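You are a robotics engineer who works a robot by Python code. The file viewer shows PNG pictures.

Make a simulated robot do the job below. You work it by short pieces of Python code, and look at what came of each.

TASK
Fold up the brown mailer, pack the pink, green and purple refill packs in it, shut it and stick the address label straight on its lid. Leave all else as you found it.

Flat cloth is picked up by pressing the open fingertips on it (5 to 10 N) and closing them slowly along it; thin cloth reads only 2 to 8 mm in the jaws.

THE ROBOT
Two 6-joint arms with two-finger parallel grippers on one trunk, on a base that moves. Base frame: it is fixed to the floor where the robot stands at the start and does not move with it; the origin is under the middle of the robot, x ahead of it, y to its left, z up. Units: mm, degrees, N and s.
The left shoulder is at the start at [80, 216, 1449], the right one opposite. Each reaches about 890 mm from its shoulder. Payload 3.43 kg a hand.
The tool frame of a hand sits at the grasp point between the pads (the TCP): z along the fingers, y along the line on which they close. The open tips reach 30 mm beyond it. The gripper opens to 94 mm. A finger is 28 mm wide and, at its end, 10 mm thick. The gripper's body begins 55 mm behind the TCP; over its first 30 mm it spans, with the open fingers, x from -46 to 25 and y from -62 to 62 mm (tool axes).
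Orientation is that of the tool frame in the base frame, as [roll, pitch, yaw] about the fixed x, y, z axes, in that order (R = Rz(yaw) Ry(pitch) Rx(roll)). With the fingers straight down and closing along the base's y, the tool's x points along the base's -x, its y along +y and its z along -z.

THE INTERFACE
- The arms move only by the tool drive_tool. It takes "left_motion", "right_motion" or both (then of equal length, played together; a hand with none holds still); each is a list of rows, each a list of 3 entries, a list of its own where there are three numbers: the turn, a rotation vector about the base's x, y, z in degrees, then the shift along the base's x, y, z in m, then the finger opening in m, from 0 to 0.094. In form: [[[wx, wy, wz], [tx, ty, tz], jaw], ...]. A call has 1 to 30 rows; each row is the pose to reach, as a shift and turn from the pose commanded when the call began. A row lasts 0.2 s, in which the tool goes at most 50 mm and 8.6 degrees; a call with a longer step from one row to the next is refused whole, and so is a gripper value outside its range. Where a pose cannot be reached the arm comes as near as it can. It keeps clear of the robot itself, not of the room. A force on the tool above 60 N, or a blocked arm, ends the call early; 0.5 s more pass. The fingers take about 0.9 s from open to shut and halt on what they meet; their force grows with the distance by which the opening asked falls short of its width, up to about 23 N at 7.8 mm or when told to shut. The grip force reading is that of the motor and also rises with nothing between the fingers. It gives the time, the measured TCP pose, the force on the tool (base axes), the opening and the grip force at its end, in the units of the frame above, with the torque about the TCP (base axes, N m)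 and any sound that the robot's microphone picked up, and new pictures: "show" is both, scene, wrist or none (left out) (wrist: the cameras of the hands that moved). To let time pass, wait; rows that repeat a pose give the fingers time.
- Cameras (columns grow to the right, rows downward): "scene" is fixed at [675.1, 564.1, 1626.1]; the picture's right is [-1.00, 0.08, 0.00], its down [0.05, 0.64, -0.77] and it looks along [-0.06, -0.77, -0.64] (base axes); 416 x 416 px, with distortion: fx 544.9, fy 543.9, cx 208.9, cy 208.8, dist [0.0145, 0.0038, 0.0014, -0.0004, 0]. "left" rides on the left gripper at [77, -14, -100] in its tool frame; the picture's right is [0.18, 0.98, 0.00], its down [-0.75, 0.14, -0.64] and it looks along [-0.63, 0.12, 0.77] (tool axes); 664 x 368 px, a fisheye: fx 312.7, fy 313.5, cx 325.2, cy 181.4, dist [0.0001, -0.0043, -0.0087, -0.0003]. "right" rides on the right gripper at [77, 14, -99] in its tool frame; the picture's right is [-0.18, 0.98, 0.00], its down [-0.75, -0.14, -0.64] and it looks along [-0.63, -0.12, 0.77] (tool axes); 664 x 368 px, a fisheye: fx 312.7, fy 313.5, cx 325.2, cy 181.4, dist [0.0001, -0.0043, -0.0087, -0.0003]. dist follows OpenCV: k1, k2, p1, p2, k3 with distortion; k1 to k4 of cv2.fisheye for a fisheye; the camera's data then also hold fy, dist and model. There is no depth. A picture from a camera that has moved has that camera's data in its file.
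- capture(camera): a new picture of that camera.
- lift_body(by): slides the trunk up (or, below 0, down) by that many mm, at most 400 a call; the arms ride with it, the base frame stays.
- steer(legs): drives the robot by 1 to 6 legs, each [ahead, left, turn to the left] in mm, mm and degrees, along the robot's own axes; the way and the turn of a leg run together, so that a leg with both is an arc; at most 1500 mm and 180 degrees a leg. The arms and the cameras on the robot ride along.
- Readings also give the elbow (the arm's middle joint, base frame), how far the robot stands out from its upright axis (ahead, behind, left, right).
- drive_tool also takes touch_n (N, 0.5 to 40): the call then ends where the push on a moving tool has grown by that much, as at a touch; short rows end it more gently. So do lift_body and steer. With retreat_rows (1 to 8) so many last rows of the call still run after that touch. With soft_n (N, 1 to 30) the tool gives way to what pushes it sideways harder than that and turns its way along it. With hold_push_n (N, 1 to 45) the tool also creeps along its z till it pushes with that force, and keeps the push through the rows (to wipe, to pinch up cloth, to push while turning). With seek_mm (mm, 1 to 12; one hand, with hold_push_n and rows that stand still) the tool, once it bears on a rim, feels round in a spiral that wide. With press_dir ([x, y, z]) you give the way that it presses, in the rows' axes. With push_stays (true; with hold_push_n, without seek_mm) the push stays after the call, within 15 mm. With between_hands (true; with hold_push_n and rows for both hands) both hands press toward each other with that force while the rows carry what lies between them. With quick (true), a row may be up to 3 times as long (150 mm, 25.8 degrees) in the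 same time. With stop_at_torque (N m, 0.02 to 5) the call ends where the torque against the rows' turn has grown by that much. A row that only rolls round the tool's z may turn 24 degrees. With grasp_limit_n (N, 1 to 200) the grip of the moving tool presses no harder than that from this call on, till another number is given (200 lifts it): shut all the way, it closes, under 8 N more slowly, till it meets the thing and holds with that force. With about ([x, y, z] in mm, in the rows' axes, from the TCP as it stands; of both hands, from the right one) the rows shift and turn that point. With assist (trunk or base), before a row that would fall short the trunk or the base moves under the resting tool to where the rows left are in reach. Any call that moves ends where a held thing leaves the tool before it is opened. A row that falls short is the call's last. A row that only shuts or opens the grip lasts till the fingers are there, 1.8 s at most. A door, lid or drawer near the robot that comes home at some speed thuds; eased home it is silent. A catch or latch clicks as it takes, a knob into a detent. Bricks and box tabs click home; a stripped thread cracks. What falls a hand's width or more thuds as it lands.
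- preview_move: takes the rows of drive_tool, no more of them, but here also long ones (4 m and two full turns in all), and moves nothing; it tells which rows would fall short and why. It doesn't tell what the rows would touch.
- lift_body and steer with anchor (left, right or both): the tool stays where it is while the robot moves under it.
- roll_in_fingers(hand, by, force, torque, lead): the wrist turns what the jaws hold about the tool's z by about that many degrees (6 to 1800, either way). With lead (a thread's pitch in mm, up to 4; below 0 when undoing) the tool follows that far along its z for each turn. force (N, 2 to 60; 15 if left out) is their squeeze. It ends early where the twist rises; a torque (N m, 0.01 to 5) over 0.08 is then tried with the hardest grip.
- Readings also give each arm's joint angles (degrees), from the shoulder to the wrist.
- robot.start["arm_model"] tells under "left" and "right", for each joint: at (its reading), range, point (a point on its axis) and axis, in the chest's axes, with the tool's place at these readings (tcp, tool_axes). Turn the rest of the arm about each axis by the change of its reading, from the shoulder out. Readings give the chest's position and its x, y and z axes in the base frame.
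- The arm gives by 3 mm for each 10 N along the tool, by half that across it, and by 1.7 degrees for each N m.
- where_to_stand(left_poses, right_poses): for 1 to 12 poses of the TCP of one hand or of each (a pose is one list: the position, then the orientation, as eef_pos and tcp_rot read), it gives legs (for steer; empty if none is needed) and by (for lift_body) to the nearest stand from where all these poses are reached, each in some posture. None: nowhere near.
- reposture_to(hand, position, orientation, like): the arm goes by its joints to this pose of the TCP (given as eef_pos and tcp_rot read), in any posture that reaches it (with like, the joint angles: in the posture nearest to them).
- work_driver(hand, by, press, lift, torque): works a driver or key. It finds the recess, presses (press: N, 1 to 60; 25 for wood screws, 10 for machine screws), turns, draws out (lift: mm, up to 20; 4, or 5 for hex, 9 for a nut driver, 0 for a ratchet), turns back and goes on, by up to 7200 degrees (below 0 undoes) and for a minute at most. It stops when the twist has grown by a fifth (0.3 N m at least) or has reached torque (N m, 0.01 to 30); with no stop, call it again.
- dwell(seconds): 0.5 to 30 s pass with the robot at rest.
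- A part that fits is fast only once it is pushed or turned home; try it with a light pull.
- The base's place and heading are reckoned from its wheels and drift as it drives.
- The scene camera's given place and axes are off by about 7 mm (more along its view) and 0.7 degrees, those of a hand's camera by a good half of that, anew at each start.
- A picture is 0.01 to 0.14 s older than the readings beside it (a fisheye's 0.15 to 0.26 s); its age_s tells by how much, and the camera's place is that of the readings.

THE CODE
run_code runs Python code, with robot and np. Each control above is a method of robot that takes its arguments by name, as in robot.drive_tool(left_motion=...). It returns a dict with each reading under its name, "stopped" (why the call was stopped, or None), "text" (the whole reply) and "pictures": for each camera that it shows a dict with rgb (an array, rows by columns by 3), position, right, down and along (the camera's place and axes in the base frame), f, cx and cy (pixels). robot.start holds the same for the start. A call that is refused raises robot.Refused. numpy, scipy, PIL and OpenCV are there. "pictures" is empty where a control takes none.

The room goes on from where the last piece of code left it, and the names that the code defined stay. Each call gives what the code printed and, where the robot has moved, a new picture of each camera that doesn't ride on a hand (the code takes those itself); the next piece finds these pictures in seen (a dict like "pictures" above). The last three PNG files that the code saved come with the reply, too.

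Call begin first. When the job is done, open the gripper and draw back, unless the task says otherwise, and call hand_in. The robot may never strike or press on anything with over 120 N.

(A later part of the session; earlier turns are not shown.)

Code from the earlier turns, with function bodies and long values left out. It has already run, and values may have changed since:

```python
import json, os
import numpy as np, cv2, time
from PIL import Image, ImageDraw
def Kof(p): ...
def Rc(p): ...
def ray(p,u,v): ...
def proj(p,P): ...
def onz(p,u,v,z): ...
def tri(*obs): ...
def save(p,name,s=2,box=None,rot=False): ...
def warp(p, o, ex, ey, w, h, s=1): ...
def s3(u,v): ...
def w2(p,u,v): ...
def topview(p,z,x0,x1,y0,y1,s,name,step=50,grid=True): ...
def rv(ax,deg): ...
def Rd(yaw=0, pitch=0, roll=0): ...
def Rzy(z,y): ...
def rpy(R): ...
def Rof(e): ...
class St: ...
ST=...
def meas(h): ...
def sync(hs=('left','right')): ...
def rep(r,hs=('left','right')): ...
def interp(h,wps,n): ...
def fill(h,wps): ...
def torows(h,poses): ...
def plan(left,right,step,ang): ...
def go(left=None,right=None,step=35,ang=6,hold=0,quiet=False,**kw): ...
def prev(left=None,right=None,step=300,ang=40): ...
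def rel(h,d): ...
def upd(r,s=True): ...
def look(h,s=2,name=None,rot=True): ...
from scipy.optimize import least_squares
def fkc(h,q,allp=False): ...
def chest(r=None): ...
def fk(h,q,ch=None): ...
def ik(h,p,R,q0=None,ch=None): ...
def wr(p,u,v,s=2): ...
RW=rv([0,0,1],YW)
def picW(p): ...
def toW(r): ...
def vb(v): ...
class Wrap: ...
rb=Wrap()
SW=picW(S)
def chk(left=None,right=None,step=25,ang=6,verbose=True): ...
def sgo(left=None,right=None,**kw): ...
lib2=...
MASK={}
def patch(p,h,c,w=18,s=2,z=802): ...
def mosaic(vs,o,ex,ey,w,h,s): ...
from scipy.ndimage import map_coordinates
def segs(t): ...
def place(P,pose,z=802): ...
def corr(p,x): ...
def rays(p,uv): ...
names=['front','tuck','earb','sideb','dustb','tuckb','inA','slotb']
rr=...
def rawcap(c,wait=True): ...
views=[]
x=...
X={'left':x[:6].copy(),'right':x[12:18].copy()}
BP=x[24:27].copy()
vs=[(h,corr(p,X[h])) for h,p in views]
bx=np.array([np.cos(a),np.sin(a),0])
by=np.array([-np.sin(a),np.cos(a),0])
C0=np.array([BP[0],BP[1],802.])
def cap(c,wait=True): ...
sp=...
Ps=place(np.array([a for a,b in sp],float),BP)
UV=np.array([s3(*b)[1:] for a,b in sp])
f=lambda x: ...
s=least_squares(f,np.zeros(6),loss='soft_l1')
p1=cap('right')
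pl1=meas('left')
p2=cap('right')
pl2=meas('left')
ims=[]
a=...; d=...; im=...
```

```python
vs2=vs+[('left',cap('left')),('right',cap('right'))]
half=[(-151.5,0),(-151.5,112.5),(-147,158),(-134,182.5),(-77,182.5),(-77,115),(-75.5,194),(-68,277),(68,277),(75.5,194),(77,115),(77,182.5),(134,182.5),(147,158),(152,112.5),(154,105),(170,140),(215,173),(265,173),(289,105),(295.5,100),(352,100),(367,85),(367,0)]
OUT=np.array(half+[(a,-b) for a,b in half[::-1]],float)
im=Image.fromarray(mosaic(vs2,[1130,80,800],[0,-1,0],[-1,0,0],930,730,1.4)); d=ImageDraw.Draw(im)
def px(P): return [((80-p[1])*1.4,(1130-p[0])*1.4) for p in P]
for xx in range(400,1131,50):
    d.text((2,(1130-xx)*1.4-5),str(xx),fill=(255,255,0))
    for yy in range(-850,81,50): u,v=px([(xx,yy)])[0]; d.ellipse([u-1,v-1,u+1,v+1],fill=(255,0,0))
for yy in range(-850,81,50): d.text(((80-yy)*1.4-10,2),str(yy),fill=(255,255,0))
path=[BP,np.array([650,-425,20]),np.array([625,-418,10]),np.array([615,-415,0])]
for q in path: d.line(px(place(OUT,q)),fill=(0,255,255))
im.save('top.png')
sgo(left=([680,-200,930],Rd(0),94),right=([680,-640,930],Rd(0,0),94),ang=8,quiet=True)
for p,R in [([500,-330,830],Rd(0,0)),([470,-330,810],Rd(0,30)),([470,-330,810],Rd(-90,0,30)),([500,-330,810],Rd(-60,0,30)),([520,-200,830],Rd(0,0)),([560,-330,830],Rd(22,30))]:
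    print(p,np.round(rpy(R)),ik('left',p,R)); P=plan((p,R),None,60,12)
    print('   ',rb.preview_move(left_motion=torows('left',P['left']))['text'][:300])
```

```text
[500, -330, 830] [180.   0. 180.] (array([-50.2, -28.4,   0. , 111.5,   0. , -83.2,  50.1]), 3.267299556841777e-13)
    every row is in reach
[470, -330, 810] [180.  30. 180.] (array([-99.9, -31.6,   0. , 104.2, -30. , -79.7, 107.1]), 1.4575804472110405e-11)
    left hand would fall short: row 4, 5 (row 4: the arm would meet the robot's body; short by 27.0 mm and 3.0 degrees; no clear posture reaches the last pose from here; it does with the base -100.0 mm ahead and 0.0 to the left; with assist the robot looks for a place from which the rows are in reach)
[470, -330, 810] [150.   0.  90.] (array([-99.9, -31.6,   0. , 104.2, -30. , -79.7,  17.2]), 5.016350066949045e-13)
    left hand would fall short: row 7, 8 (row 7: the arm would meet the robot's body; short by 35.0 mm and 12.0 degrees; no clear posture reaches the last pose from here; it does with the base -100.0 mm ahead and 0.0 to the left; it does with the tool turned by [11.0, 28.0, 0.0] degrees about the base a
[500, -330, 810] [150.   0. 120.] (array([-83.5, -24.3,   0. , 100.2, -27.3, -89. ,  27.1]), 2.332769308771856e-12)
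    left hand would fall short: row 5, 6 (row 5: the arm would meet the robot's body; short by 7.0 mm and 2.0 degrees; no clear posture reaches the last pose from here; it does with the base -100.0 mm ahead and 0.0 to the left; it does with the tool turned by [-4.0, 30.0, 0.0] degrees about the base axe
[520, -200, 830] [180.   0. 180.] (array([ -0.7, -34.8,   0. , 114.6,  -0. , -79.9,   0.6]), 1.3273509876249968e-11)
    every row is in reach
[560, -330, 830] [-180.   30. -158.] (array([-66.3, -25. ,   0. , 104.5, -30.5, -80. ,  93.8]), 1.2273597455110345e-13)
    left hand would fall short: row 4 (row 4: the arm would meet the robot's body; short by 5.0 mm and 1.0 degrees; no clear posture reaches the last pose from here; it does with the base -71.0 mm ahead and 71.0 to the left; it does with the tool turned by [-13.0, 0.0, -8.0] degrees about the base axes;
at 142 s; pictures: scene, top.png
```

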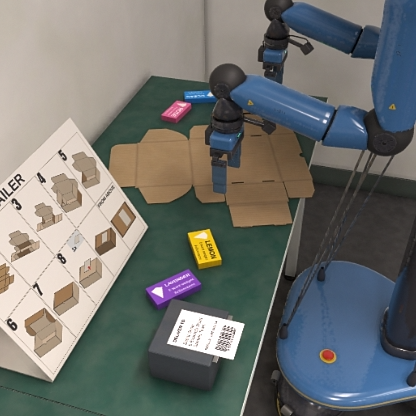

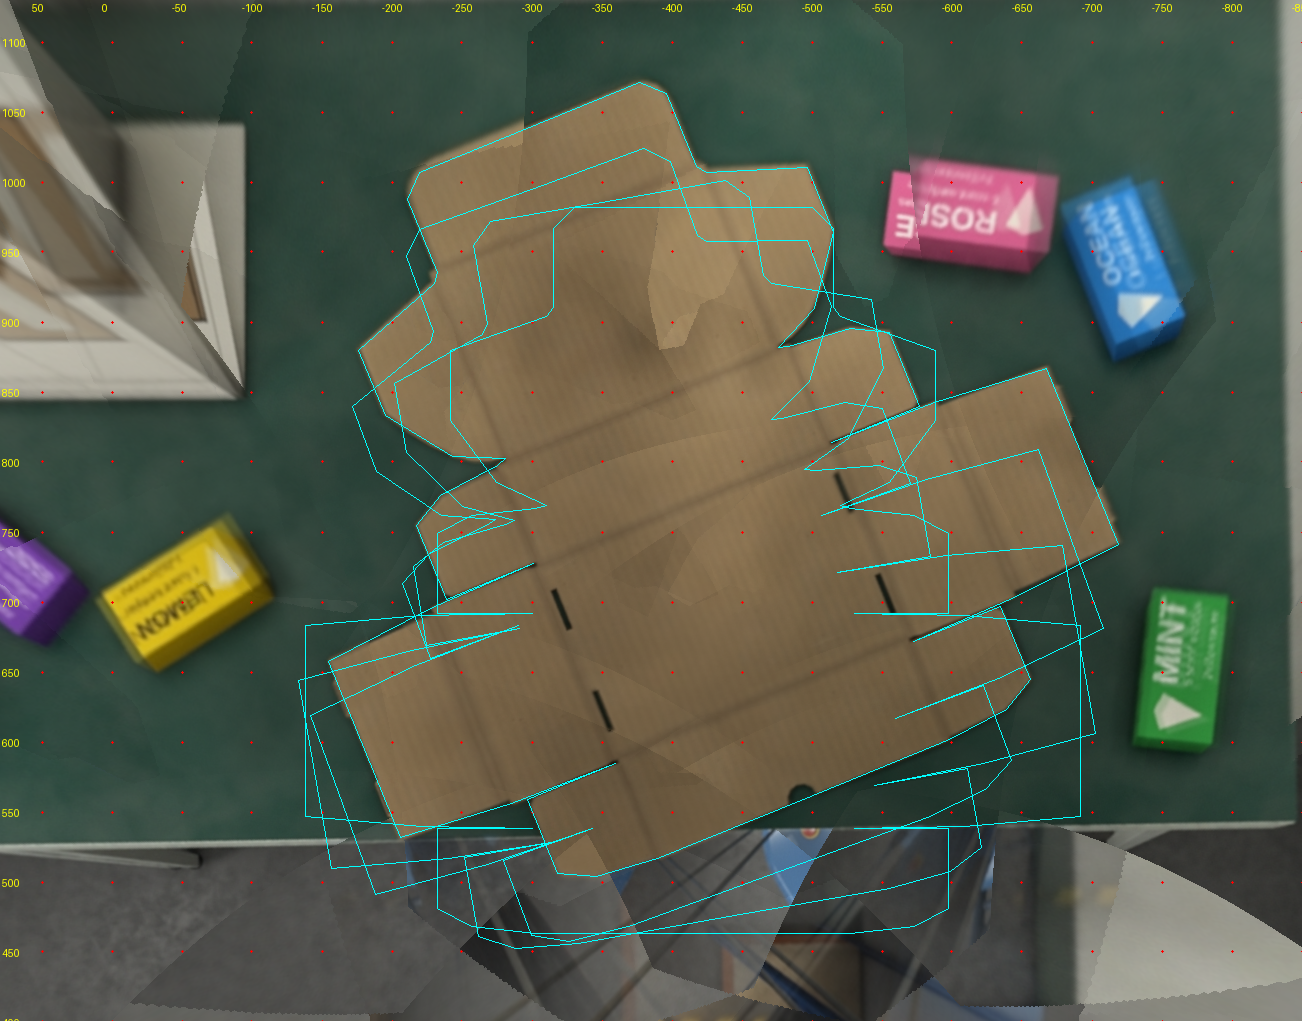

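```python
lib6=r'''
def B(a,b,z=0,bp=None):
    bp=BP if bp is None else bp
    c,s=np.cos(np.radians(bp[2])),np.sin(np.radians(bp[2]))
    return np.array([bp[0]+c*a-s*b,bp[1]+s*a+c*b,800+z])
def Bv(a,b,z=0): return B(a,b,z)-B(0,0,0)
def toB(P):
    d=np.asarray(P,float)-B(0,0,0); return rv([0,0,1],-BP[2])@d
def vB(v): return rv([0,0,1],-BP[2])@np.asarray(v,float)
def RB(yaw=0,pitch=0,roll=0): return Rd(yaw+BP[2],pitch,roll)
def at(P,R,pt=(0,0,30),jaw=None): return (np.asarray(P,float)-R@np.asarray(pt,float),R,jaw)
def mf(t=0.6,hs=('left','right')):
    r=rb.dwell(seconds=t); ST.r=r
    for h in hs:
        p,R=meas(h); print(f'  {h[0].upper()} tipB',np.round(toB(p+R[:,2]*30),1),'F_B',np.round(vB(r[h+'_contact_force']),2),'w',r[h+'_width'])
    for l in r['text'].split('\n'):
        k=l.split(':')[0]
        if k not in robot.start and l.strip() and 'joints allow' not in l and 'mean force' not in l: print(' |',l)
    return r
def press(h,N=15,depth=25):
    go(**{h:(rel(h,[0,0,-depth]),)},step=2.5,touch_n=3,quiet=True)
    z=meas(h)[0][2]
    go(**{h:(rel(h,[0,0,-N*0.3]),)},step=2.5,quiet=True)
    return z
def views3(names=('left','right','scene'),box=(90,60,350,260)):
    ST.r=rb.dwell(seconds=0.6); out={}
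    for n in names: out[n]=cap(n,False)
    ims=[np.array(Image.fromarray(out[n]['rgb']).rotate(180).resize((930,515),Image.BICUBIC)) for n in names if n!='scene']
    if ims: Image.fromarray(np.hstack(ims)).save('hands.png')
    if 'scene' in names: save(out['scene'],'scene.png',3.5,box)
    return out
'''
open('lib6.py','w').write(lib6); exec(lib6)
np.set_printoptions(precision=2,suppress=True,linewidth=150)
sgo(right=[at(B(30,-55,60),RB(),jaw=94),at(B(30,-55,15),RB())],left=[at(B(-120,150,70),RB(),jaw=0)],quiet=True)
print(press('right',18)); mf()
sgo(left=[at(B(-175,97,50),RB())],quiet=True)
pv=views3()
```

```text
R p [ 748.9 -475.6  833.2] F [0.1 0.9 0.3] T [-0.04, 0.02, -0.02] w 93.9 g 0.0 q [-23   6   0  82   0 -87   1]
 STOPPED: stopped in row 8 (right hand): the force on the tool changed by as much as was asked; the commanded pose now l
833.2
  L tipB [-114.9  147.8   70.3] F_B [-0.48  0.91 -0.8 ] w 0.3
  R tipB [ 31.1 -54.7   3. ] F_B [-2.6   0.06 13.4 ] w 93.7
at 149 s; pictures: scene, hands.png, scene.png
```

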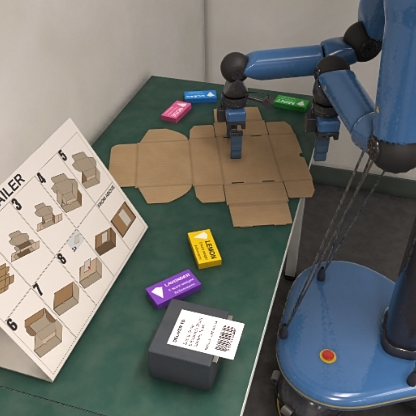

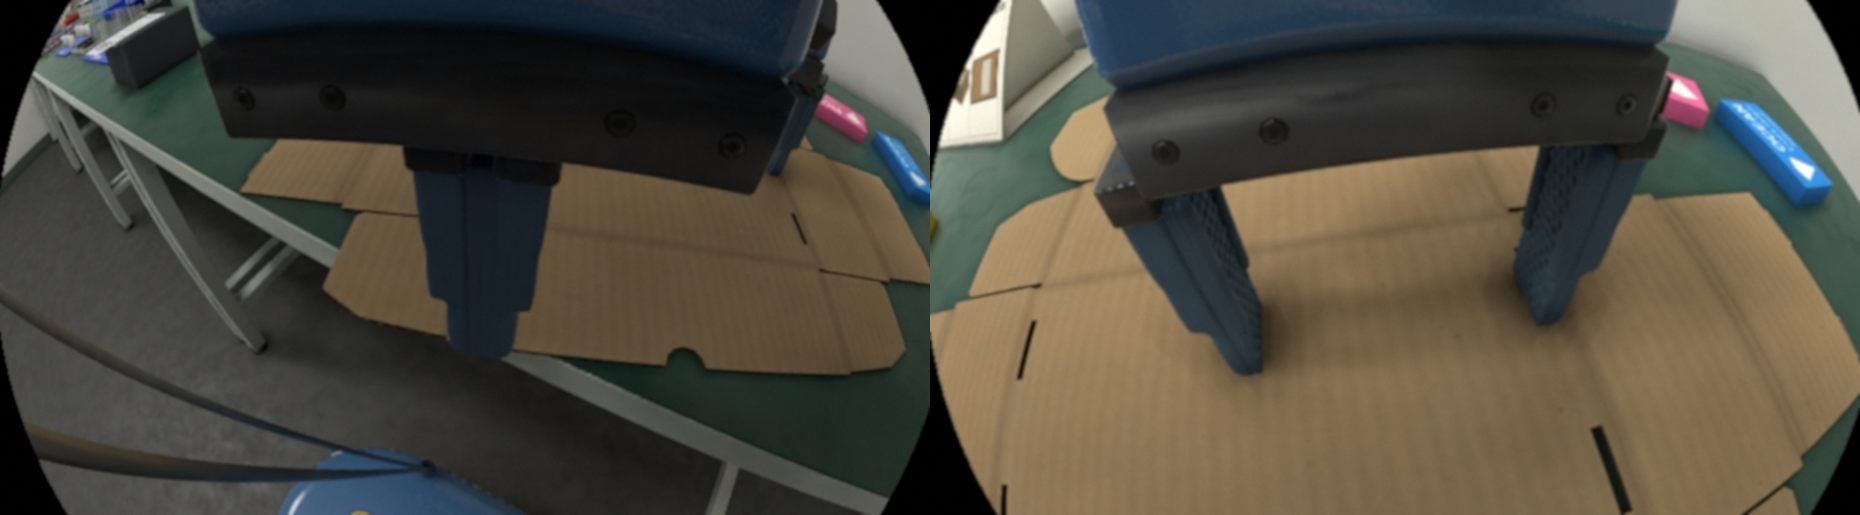

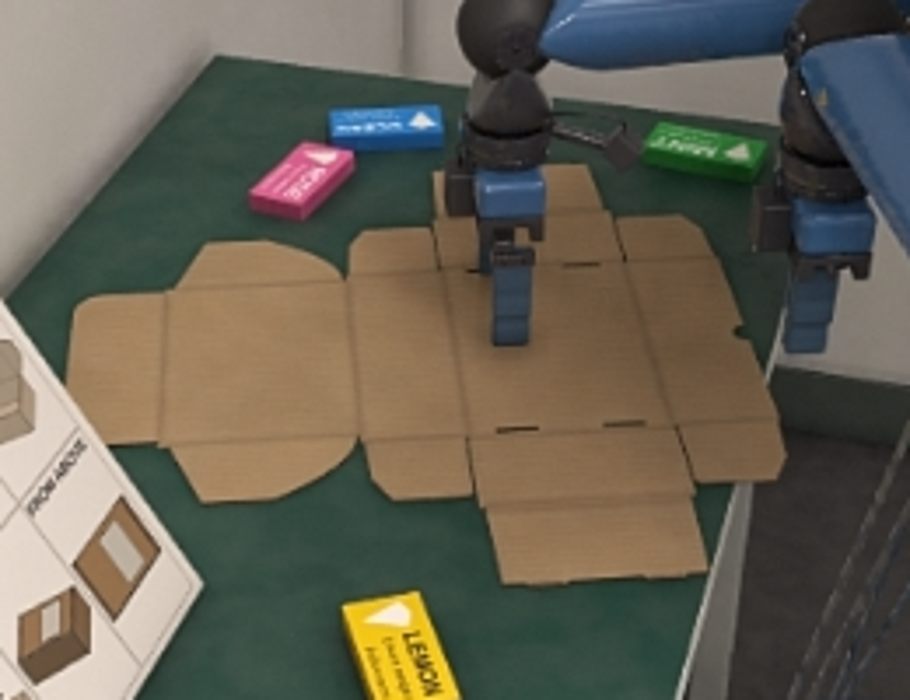

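```python
lib2=lib2.replace("            else: ST.cmd[h]=(p,R)\n","            elif i+30>=N and np.linalg.norm(r[h+'_contact_force'])<1.8 and SYNC: ST.cmd[h]=(pm,Rm)\n            else: ST.cmd[h]=(p,R)\n")
SYNC=True
exec(lib2)
sync(['left'])
go(right=(rel('right',[0,0,-2]),),quiet=True)
sgo(left=[at(B(-178,98,15),RB())],quiet=True)
go(left=[at(B(-178,98,-10),RB())],step=4,touch_n=4,quiet=True); mf()
go(left=[at(B(-158,98,-10),RB())],step=1.5,touch_n=2.5,quiet=True); mf()
pv=views3(('left',))
```

```text
OFF left 17.8 0.7
 L p [ 503.6 -413.3  861.8] F [0.4 0.7 0.8] T [0.01, 0.0, 0.01] w 0.3 g 17.3 q [-62 -18   0 110   0 -93  84]
 | left hand out of reach, approached as far as the arm can: row 2 (row 2: the arm would meet the robot's body; short by 17.0 mm and 1.0 degrees)
Traceback (most recent call last):
  File "code28", line 7, in <module>
    sgo(left=[at(B(-178,98,15),RB())],quiet=True)
    ~~~^^^^^^^^^^^^^^^^^^^^^^^^^^^^^^^^^^^^^^^^^^
RuntimeError: move fell short
at 150 s; pictures: scene
```

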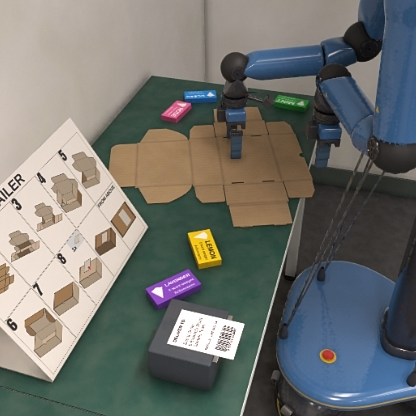

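```python
sync(['left'])
sgo(left=[at(B(-150,120,45),RB(-20)),at(B(-150,120,45),RB(-90)),at(B(-172,104,15),RB(-90))],quiet=True,ang=8)
go(left=[at(B(-172,104,-10),RB(-90))],step=4,touch_n=4,quiet=True); mf()
go(left=[at(B(-155,104,-10),RB(-90))],step=1.5,touch_n=2.5,quiet=True); mf()
pv=views3(('left',))
```

```text
L tipB [-169.8  103.7  -10.6] F_B [-1.2   0.23  0.5 ] w 0.3
  R tipB [ 31.2 -54.7   3. ] F_B [-4.13 -1.51 16.7 ] w 94.0
 L p [ 513.9 -401.6  820.7] F [ 0.5 -0.1  0.4] T [0.01, -0.03, -0.01] w 0.3 g 16.4 q [-59 -18   0 103   0 -85  -9]
 STOPPED: stopped in row 8 (left hand): the force on the tool changed by as much as was asked; the commanded pose now li
  L tipB [-158.7  102.5   -9.3] F_B [-0.02 -0.9  -0.1 ] w 0.3
  R tipB [ 31.  -54.7   4. ] F_B [ 0.2 -0.2  3.9] w 94.0
at 159 s; pictures: scene, hands.png
```

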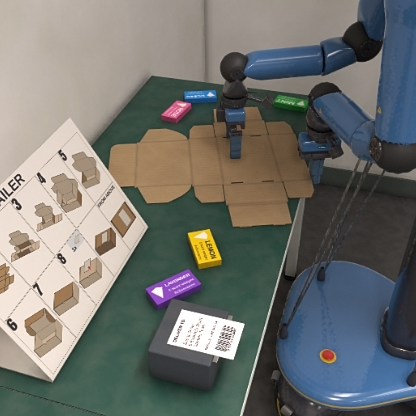

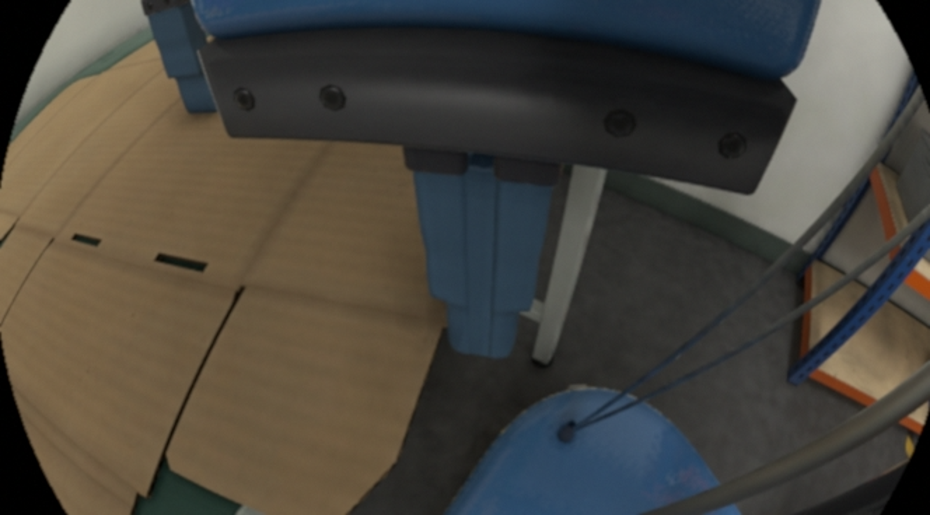

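```python
def hold(h,N=20,n=6,dirn=None):
    kw={} if dirn is None else {'press_dir':list(dirn)}
    r=rb.drive_tool(**{h+'_motion':[[[0,0,0],[0,0,0],ST.jaw[h]/1000]]*n},hold_push_n=N,push_stays=True,**kw); ST.r=r; sync([h]); rep(r,[h])
hold('right',20)
SYNC=False
a0=-158.7; z0=-9.3
def arc(th,extra=1.5): return at(B(a0+extra+78*(1-np.cos(np.radians(th))),102.5,z0+78*np.sin(np.radians(th))),RB(-90))
go(left=[arc(0)],quiet=True); mf()
for ths in ([3,6,9],[12,15,18],[22,26,30]):
    go(left=[arc(t) for t in ths],quiet=True); mf(hs=['left'])
pv=views3()
```

```text
R p [ 748.7 -475.7  833.9] F [-3.4 -1.4 20.4] T [-0.16, 0.13, 0.0] w 94.0 g 0.1 q [-23   6   0  81   0 -87   1]
 | left_mean force: [-0.05, -0.06, -0.04]
 | right_mean force: [-3.21, -1.09, 17.78]
 | right_still pressing with: 20
  L tipB [-159.   103.5  -10.9] F_B [-0.61 -0.29  1.  ] w 0.3
  R tipB [ 31.  -54.7   3.9] F_B [-3.72 -1.02 19.8 ] w 94.0
 | right_still pressing with: 20
  L tipB [-158.9  103.5    2.1] F_B [-1.1  -0.08 -1.6 ] w 0.3
 | right_still pressing with: 20
  L tipB [-158.1  104.9   14.3] F_B [-2.37  1.65 -1.9 ] w 0.3
 | right_still pressing with: 20
  L tipB [-149.8  103.3   28.4] F_B [-5.45  2.22 -1.  ] w 0.3
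 | right_still pressing with: 20
at 167 s; pictures: scene, hands.png, scene.png
```

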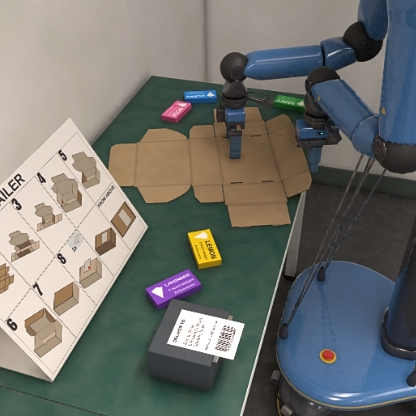

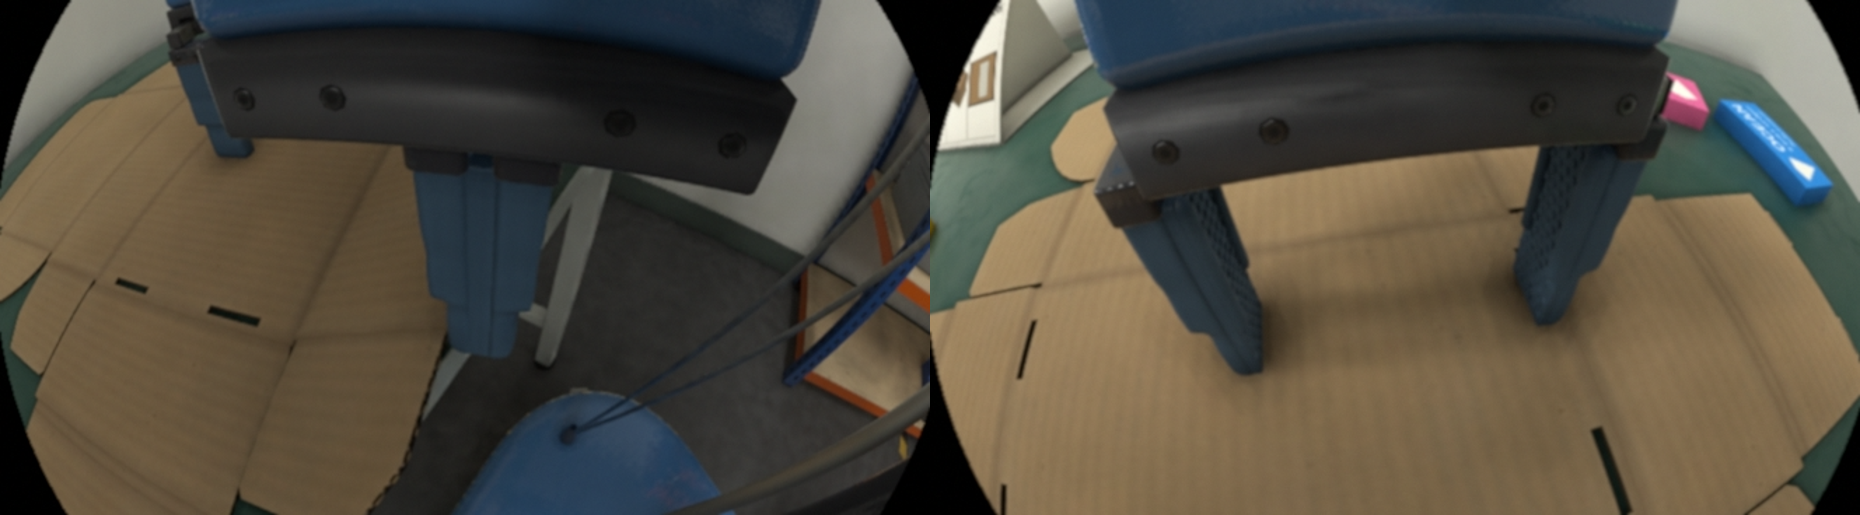

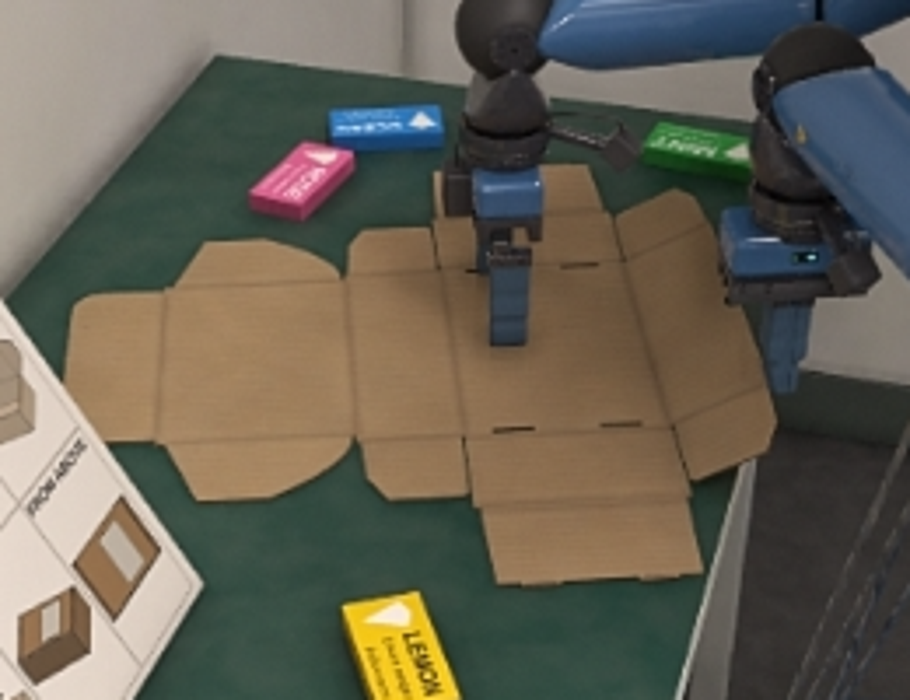

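```python
lib7=r'''
def mf(t=0.8,hs=('left','right')):
    r=rb.dwell(seconds=t); ST.r=r
    for h in hs:
        p,R=meas(h); f=RW.T@np.array(r[h+'_mean force']) if h+'_mean force' in r else r[h+'_contact_force']
        print(f'  {h[0].upper()} tipB',np.round(toB(p+R[:,2]*30),1),'F_B',np.round(vB(f),2),'w',r[h+'_width'])
    return r
def rep(r,hs=('left','right')):
    for h in hs:
        p=np.array(r[h+'_eef_pos']); R=Rof(r[h+'_tcp_rot'])
        print(f" {h[0].upper()} p",np.round(p,1),'tipB',np.round(toB(p+R[:,2]*30),1),'F_B',np.round(vB(r[h+'_contact_force']),1),'w',r[h+'_width'],'g',r[h+'_gripper_force'],'q',np.round(r[h+'_joint angles']).astype(int))
    if r.get('stopped'): print(' STOPPED:',r['stopped'][:110])
    for l in r['text'].split('\n'):
        k=l.split(':')[0]
        if k not in robot.start and l.strip() and 'joints allow' not in l and 'mean force' not in l and not l.startswith('stopped'): print(' |',l)
def T_(p,ax,deg):
    M=np.eye(4); R=rv(ax,deg); M[:3,:3]=R; M[:3,3]=np.array(p,float)-R@np.array(p,float); return M
HZ=1.5
def mir(P,s): return [(a,b*s) for a,b in P]
def sym(P): return P+mir(P,-1)[::-1]
def panels(A):
    g=lambda k:A.get(k,0); out={}
    I=np.eye(4); out['floor']=(I,sym([(-73.5,115),(73.5,115)]))
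    Fm=T_((-73.5,0,HZ),(0,1,0),g('F')); out['F']=(Fm,sym([(-73.5,112.5),(-151.5,112.5),(-151.5,10),(-144,7),(-141,0)]))
    Bm=T_((73.5,0,HZ),(0,-1,0),g('B')); out['B']=(Bm,sym([(73.5,112.5),(152,112.5)]))
    Lm=Bm@T_((152,0,HZ),(0,-1,0),g('L')); out['L']=(Lm,sym([(152,105),(295.5,105)]))
    out['T']=(Lm@T_((295.5,0,HZ),(0,-1,0),g('T')),sym([(295.5,100),(348,100),(361,95),(367,81)]))
    for s,n in ((1,'l'),(-1,'r')):
        out['F'+n]=(Fm@T_((0,112.5*s,HZ),(s,0,0),g('F'+n)),mir([(-77,112.5),(-77,182.5),(-134,182.5),(-147,158),(-150,112.5)],s))
        out['B'+n]=(Bm@T_((0,112.5*s,HZ),(s,0,0),g('B'+n)),mir([(77,112.5),(77,182.5),(134,182.5),(147,158),(150,112.5)],s))
        out['D'+n]=(Lm@T_((0,105*s,HZ),(s,0,0),g('D'+n)),mir([(154,105),(159,124),(170,140),(190,157),(215,173),(265,173),(289,105)],s))
        Sm=T_((0,115*s,HZ),(s,0,0),g('S'+n)); out['S'+n]=(Sm,mir([(-75.5,115),(-75.5,194),(75.5,194),(75.5,115)],s))
        Im=Sm@T_((0,194*s,HZ),(s,0,0),g('I'+n)/2)@T_((0,201*s,HZ),(s,0,0),g('I'+n)/2); out['I'+n]=(Im,mir([(-72,201),(-68,277),(68,277),(72,201)],s))
    return out
def mpt(A,name,a,b,z=HZ,bp=None):
    M=panels(A)[name][0]; q=M@np.array([a,b,z,1]); return B(q[0],q[1],q[2],bp)
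def overlay(p,A,s,box=None,rot=False,col=(0,255,255),bp=None):
    im=Image.fromarray(p['rgb']); box=box or (0,0,im.width,im.height); im=im.crop(box); im=im.resize((int(im.width*s),int(im.height*s)),Image.BICUBIC); d=ImageDraw.Draw(im)
    if A is not None:
      for n,(M,P) in panels(A).items():
        Q=[B(*(M@np.array([a,b,HZ,1]))[:3],bp) for a,b in P]; Q.append(Q[0])
        for u,v in zip(Q[:-1],Q[1:]):
            k=max(2,int(np.linalg.norm(u-v)/5)); uv=(proj(p,np.linspace(u,v,k))+.5-box[:2])*s
            for x,y in uv:
                if 0<x<im.width and 0<y<im.height: d.rectangle([x-.5,y-.5,x+.5,y+.5],fill=col)
    return im.rotate(180) if rot else im
SBOX=(90,40,350,250)
def show(pv,A=None,names=None,hs=1.4):
    names=names or list(pv)
    ims=[np.array(overlay(pv[n],A,hs,rot=True)) for n in names if n!='scene']
    if ims: Image.fromarray(np.hstack(ims)).save('hands.png')
    if 'scene' in names: overlay(pv['scene'],A,4,SBOX).save('scene.png')
def V3(A=None,names=('left','right','scene'),hs=1.4):
    global pv
    ST.r=rb.dwell(seconds=0.6); pv={n:cap(n,False) for n in names}; show(pv,A,hs=hs); return pv
def sc(u,v): return (pv['scene'],u/4+SBOX[0]-.5,v/4+SBOX[1]-.5)
def hd(n,u,v,s=1.4): return (pv[n],663-(u/s-.5),367-(v/s-.5))
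def fitA(A,obs,free,bpfree=False):
    # obs: (panel,a,b,(pic,u,v))
    global BP
    def un(x):
        A2=dict(A); A2.update(zip(free,x)); return A2,(x[len(free):] if bpfree else BP)
    def f(x):
        A2,bp=un(x); return np.concatenate([proj(o[0],mpt(A2,n,a,b,HZ,bp))-o[1:] for n,a,b,o in obs])
    s=least_squares(f,np.r_[[A.get(k,0) for k in free],BP if bpfree else []]); A2,bp=un(s.x)
    print({k:round(float(A2[k]),1) for k in free},np.round(bp,1),'res',np.round(s.fun,1))
    A.update(A2); BP=np.array(bp)
'''
open('lib7.py','w').write(lib7); exec(lib7)
go(left=[arc(t,0.5) for t in (35,40,45)],quiet=True); mf(hs=['left'])
go(left=[arc(t,0.5) for t in (50,55,60)],quiet=True); mf(hs=['left'])
for a in (-107,-95,-84):
    go(left=[at(B(a,102.5,60),RB(-90))],step=5,quiet=True); mf(hs=['left'])
AN={'F':90}
V3(AN,('scene',)); os.rename('scene.png','scene0.png')
go(left=[at(B(-110,102.5,50),RB(-90)),at(B(-150,102.5,35),RB(-90))],step=6,quiet=True); mf(hs=['left'])
AN={'F':60}
V3(AN,('left','scene'));
```

```text
L tipB [-139.3  104.6   46. ] F_B [-4.41  1.7  -1.27] w 0.3
  L tipB [-123.9  103.6   58.8] F_B [-6.24  1.28  2.95] w 0.3
  L tipB [-112.1  104.7   61.7] F_B [-6.36  0.68  6.42] w 0.3
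  L tipB [-99.4 103.9  61.1] F_B [-4.13  0.1   4.12] w 0.3
  L tipB [-88.5 104.1  61.6] F_B [-3.2  -0.58  2.69] w 0.3
  L tipB [-152.9  103.9   34.9] F_B [0.02 0.18 0.08] w 0.3
at 181 s; pictures: scene, scene0.png, hands.png, scene.png
```

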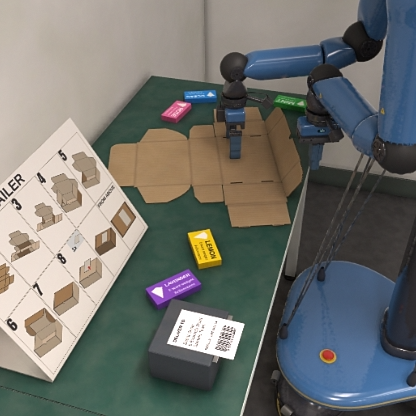

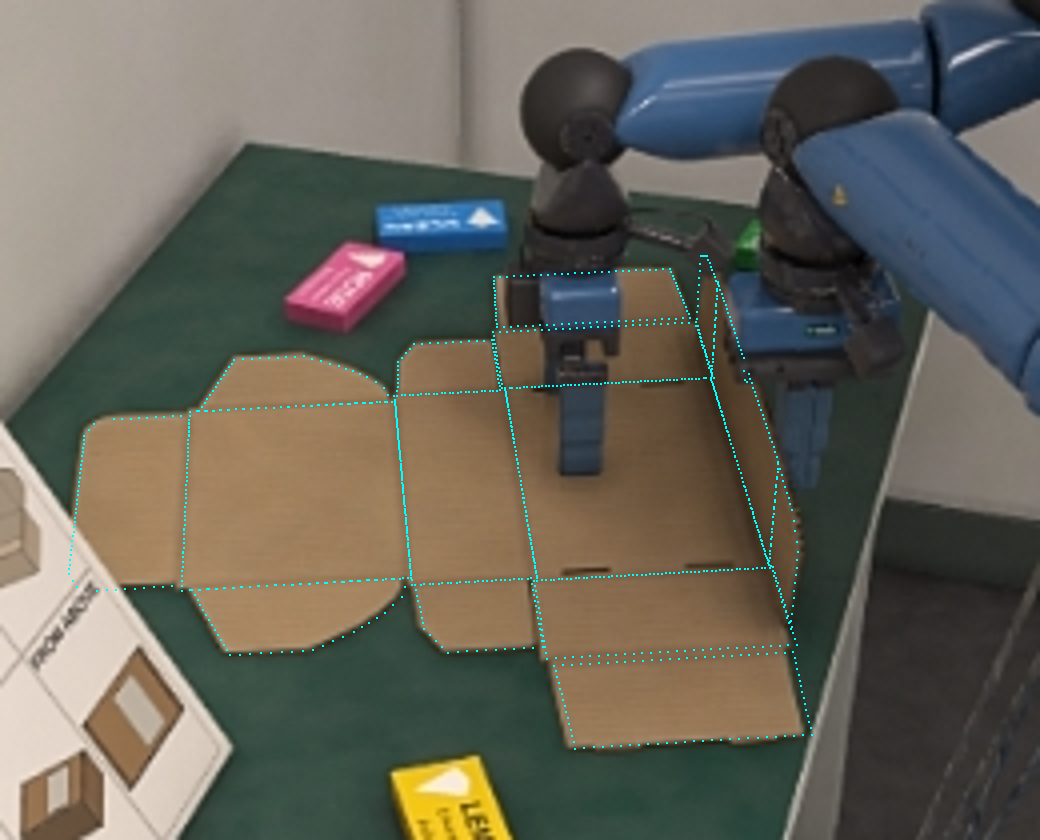

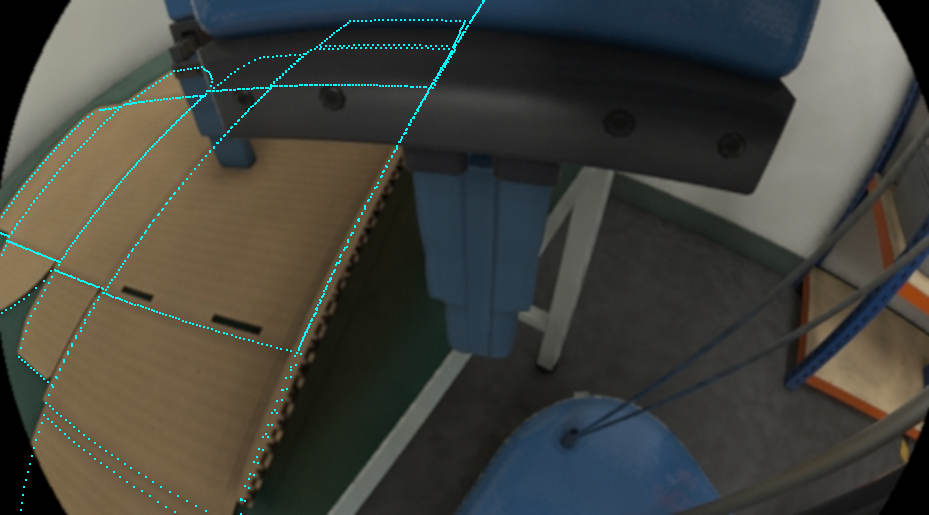

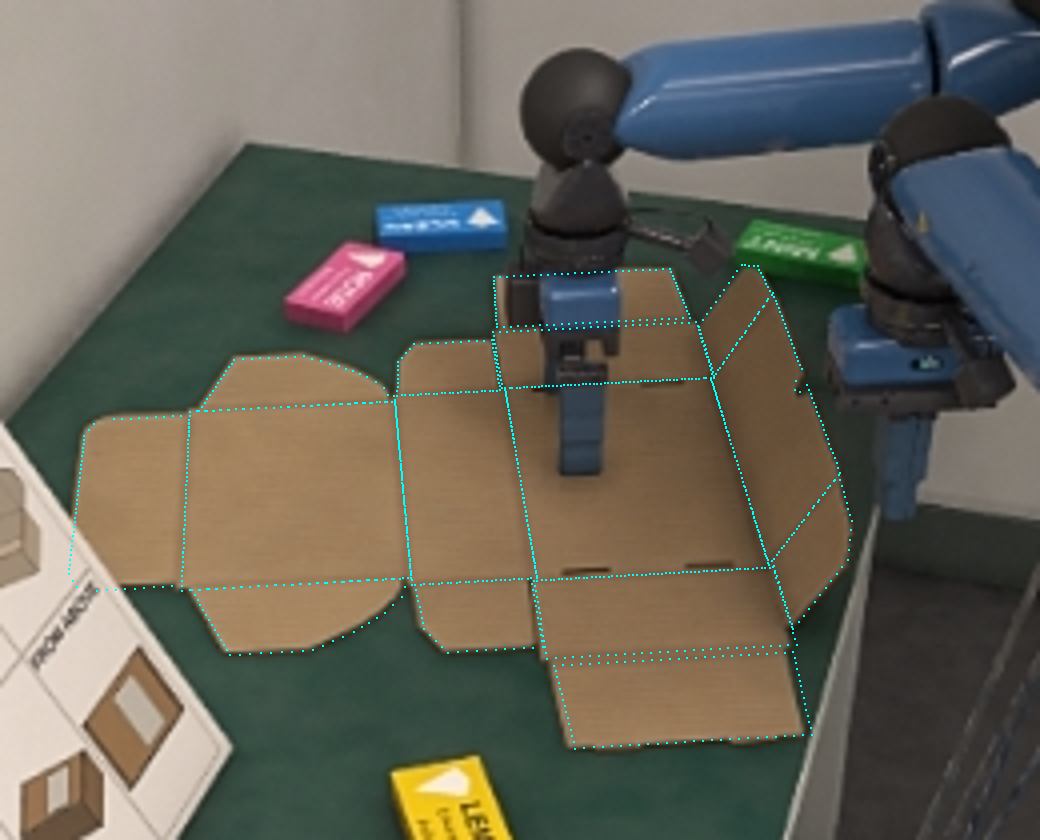

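```python
sync(['left'])
go(left=[at(B(-120,98,50),RB(-90)),at(B(-85,98,57),RB(-90)),at(B(-50,98,57),RB(-90))],step=6,quiet=True); mf(1.5,hs=['left'])
AN={'F':122}
V3(AN,('scene',)); os.rename('scene.png','scene0.png')
go(left=[at(B(-115,98,57),RB(-90))],step=6,quiet=True); mf(hs=['left'])
AN={'F':90}
V3(AN,('left','scene'));
```

```text
L tipB [-51.9  97.6  56.2] F_B [-4.81  0.6  -1.38] w 0.3
  L tipB [-114.6   98.4   56.5] F_B [ 0.14  0.17 -0.35] w 0.3
at 191 s; pictures: scene, scene0.png, hands.png, scene.png
```

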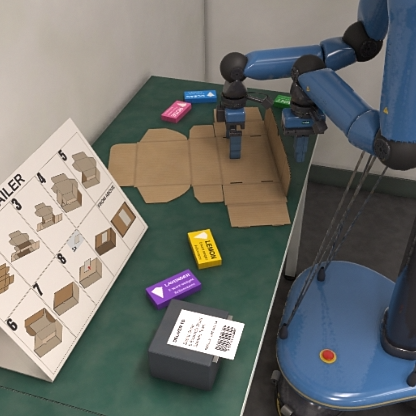

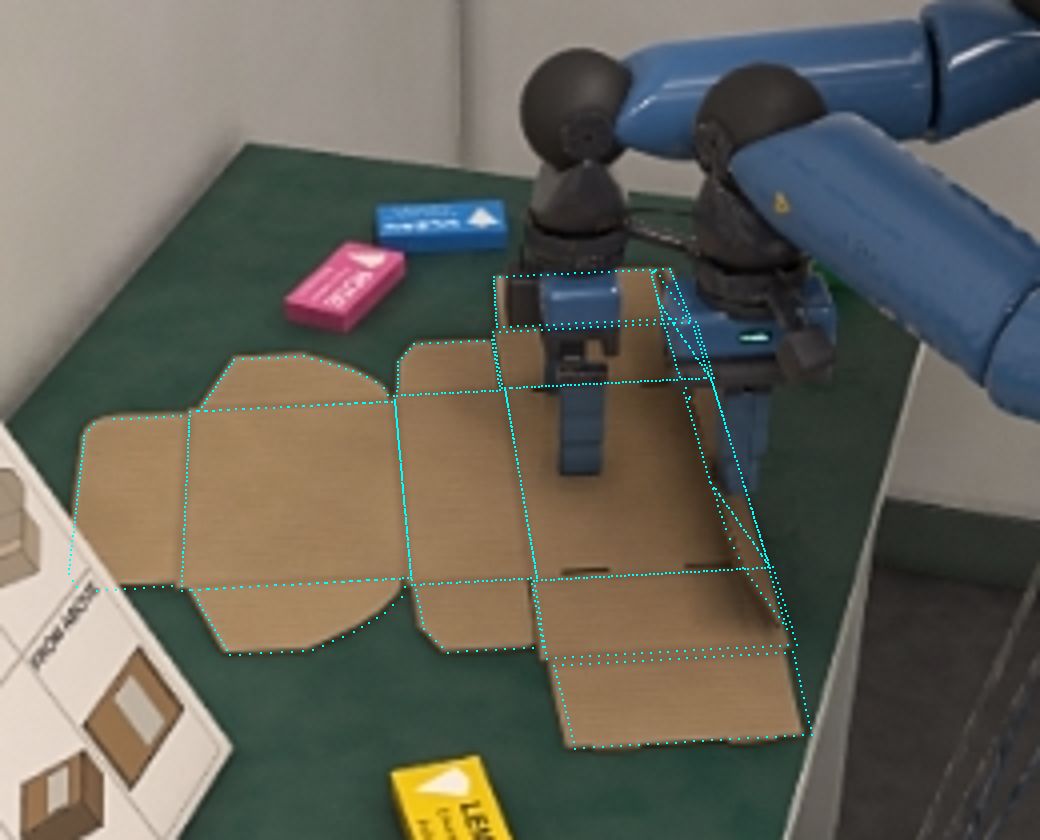

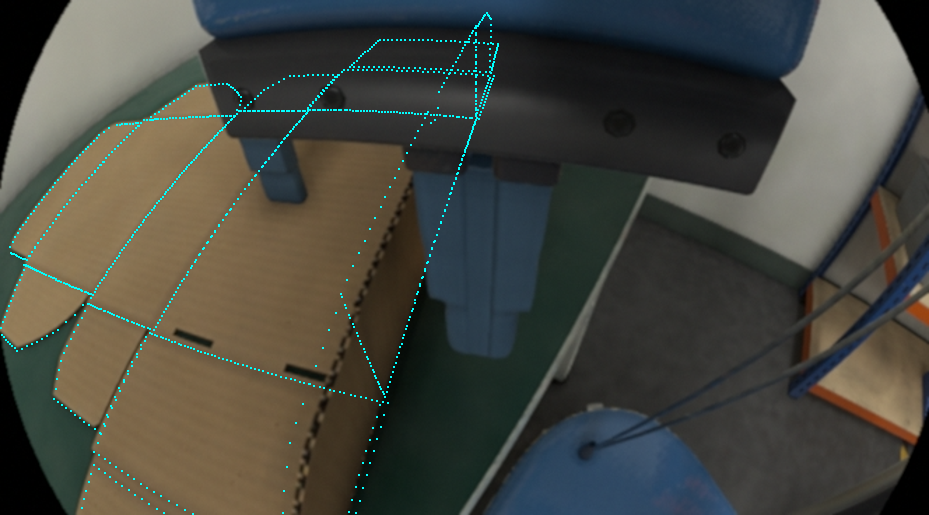

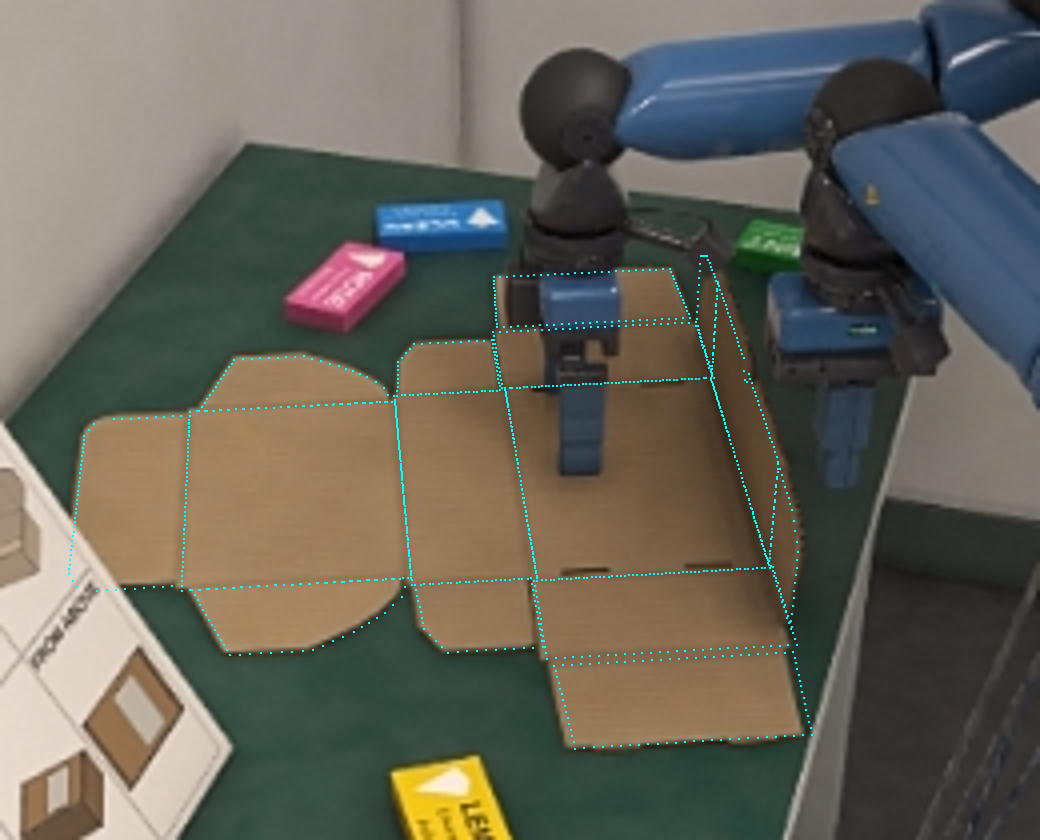

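```python
lib7+=r'''
def fitA(A,obs,free,bpfree=False):
    # obs: (panel,(a,b),(pic,u,v)) or (panel,(a,b),(a2,b2),(pic,u,v))
    global BP
    def un(x):
        A2=dict(A); A2.update(zip(free,x)); return A2,(x[len(free):] if bpfree else BP)
    def f(x):
        A2,bp=un(x); out=[]; PN=panels(A2)
        pt=lambda n,q: B(*(PN[n][0]@np.array([q[0],q[1],q[2] if len(q)>2 else HZ,1]))[:3],bp)
        for o in obs:
            c=o[-1]; O,d=ray(*c)
            if len(o)==3: out+=list(proj(c[0],pt(o[0],o[1]))-c[1:])
            else:
                P,Q=pt(o[0],o[1]),pt(o[0],o[2]); n=np.cross(P-O,Q-O); out.append(c[0]['f']*(n@d)/np.linalg.norm(n))
        return np.array(out)
    s=least_squares(f,np.r_[[A.get(k,0) for k in free],BP if bpfree else []]); A2,bp=un(s.x)
    print({k:round(float(A2[k]),1) for k in free},np.round(bp,1),'res',np.round(s.fun,1))
    A.update(A2); BP=np.array(bp)
'''
exec(lib7)
FE=('F',(-151.5,112),(-151.5,-112))
fitA(AN,[FE+(hd('left',375,258),),FE+(hd('left',332,375),),('floor',(39,109.3,3),hd('left',193,338)),('floor',(39,109.3,3),sc(586,571)),('floor',(-39,109.3,3),sc(708,566)),('Ir',(68,-277,3),sc(494,276)),('Ir',(-68,-277,3),sc(670,269)),('Il',(-68,277,3),sc(806,734))],['F'],True)
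sync(['left'])
go(left=[at(B(-80,98,53),RB(-90)),at(B(-44,98,53),RB(-90))],step=6,quiet=True); mf(1.5,hs=['left'])
go(left=[at(B(-115,98,57),RB(-90))],step=6,quiet=True); mf(hs=['left'])
AN={'F':90}
V3(AN,('left',));
```

```text
{'F': 84.0} [ 700.9 -435.7   22. ] res [-1.4  1.2  0.5  0.1  0.5 -0.1  0.7 -0.5 -0.4 -0.1 -0.3 -0.4  0.4 -0.1]
  L tipB [-44.6  97.5  53.3] F_B [-4.7   0.7  -0.48] w 0.3
  L tipB [-115.3   97.1   57.1] F_B [ 0.34 -0.08  0.03] w 0.3
at 200 s; pictures: scene, hands.png
```

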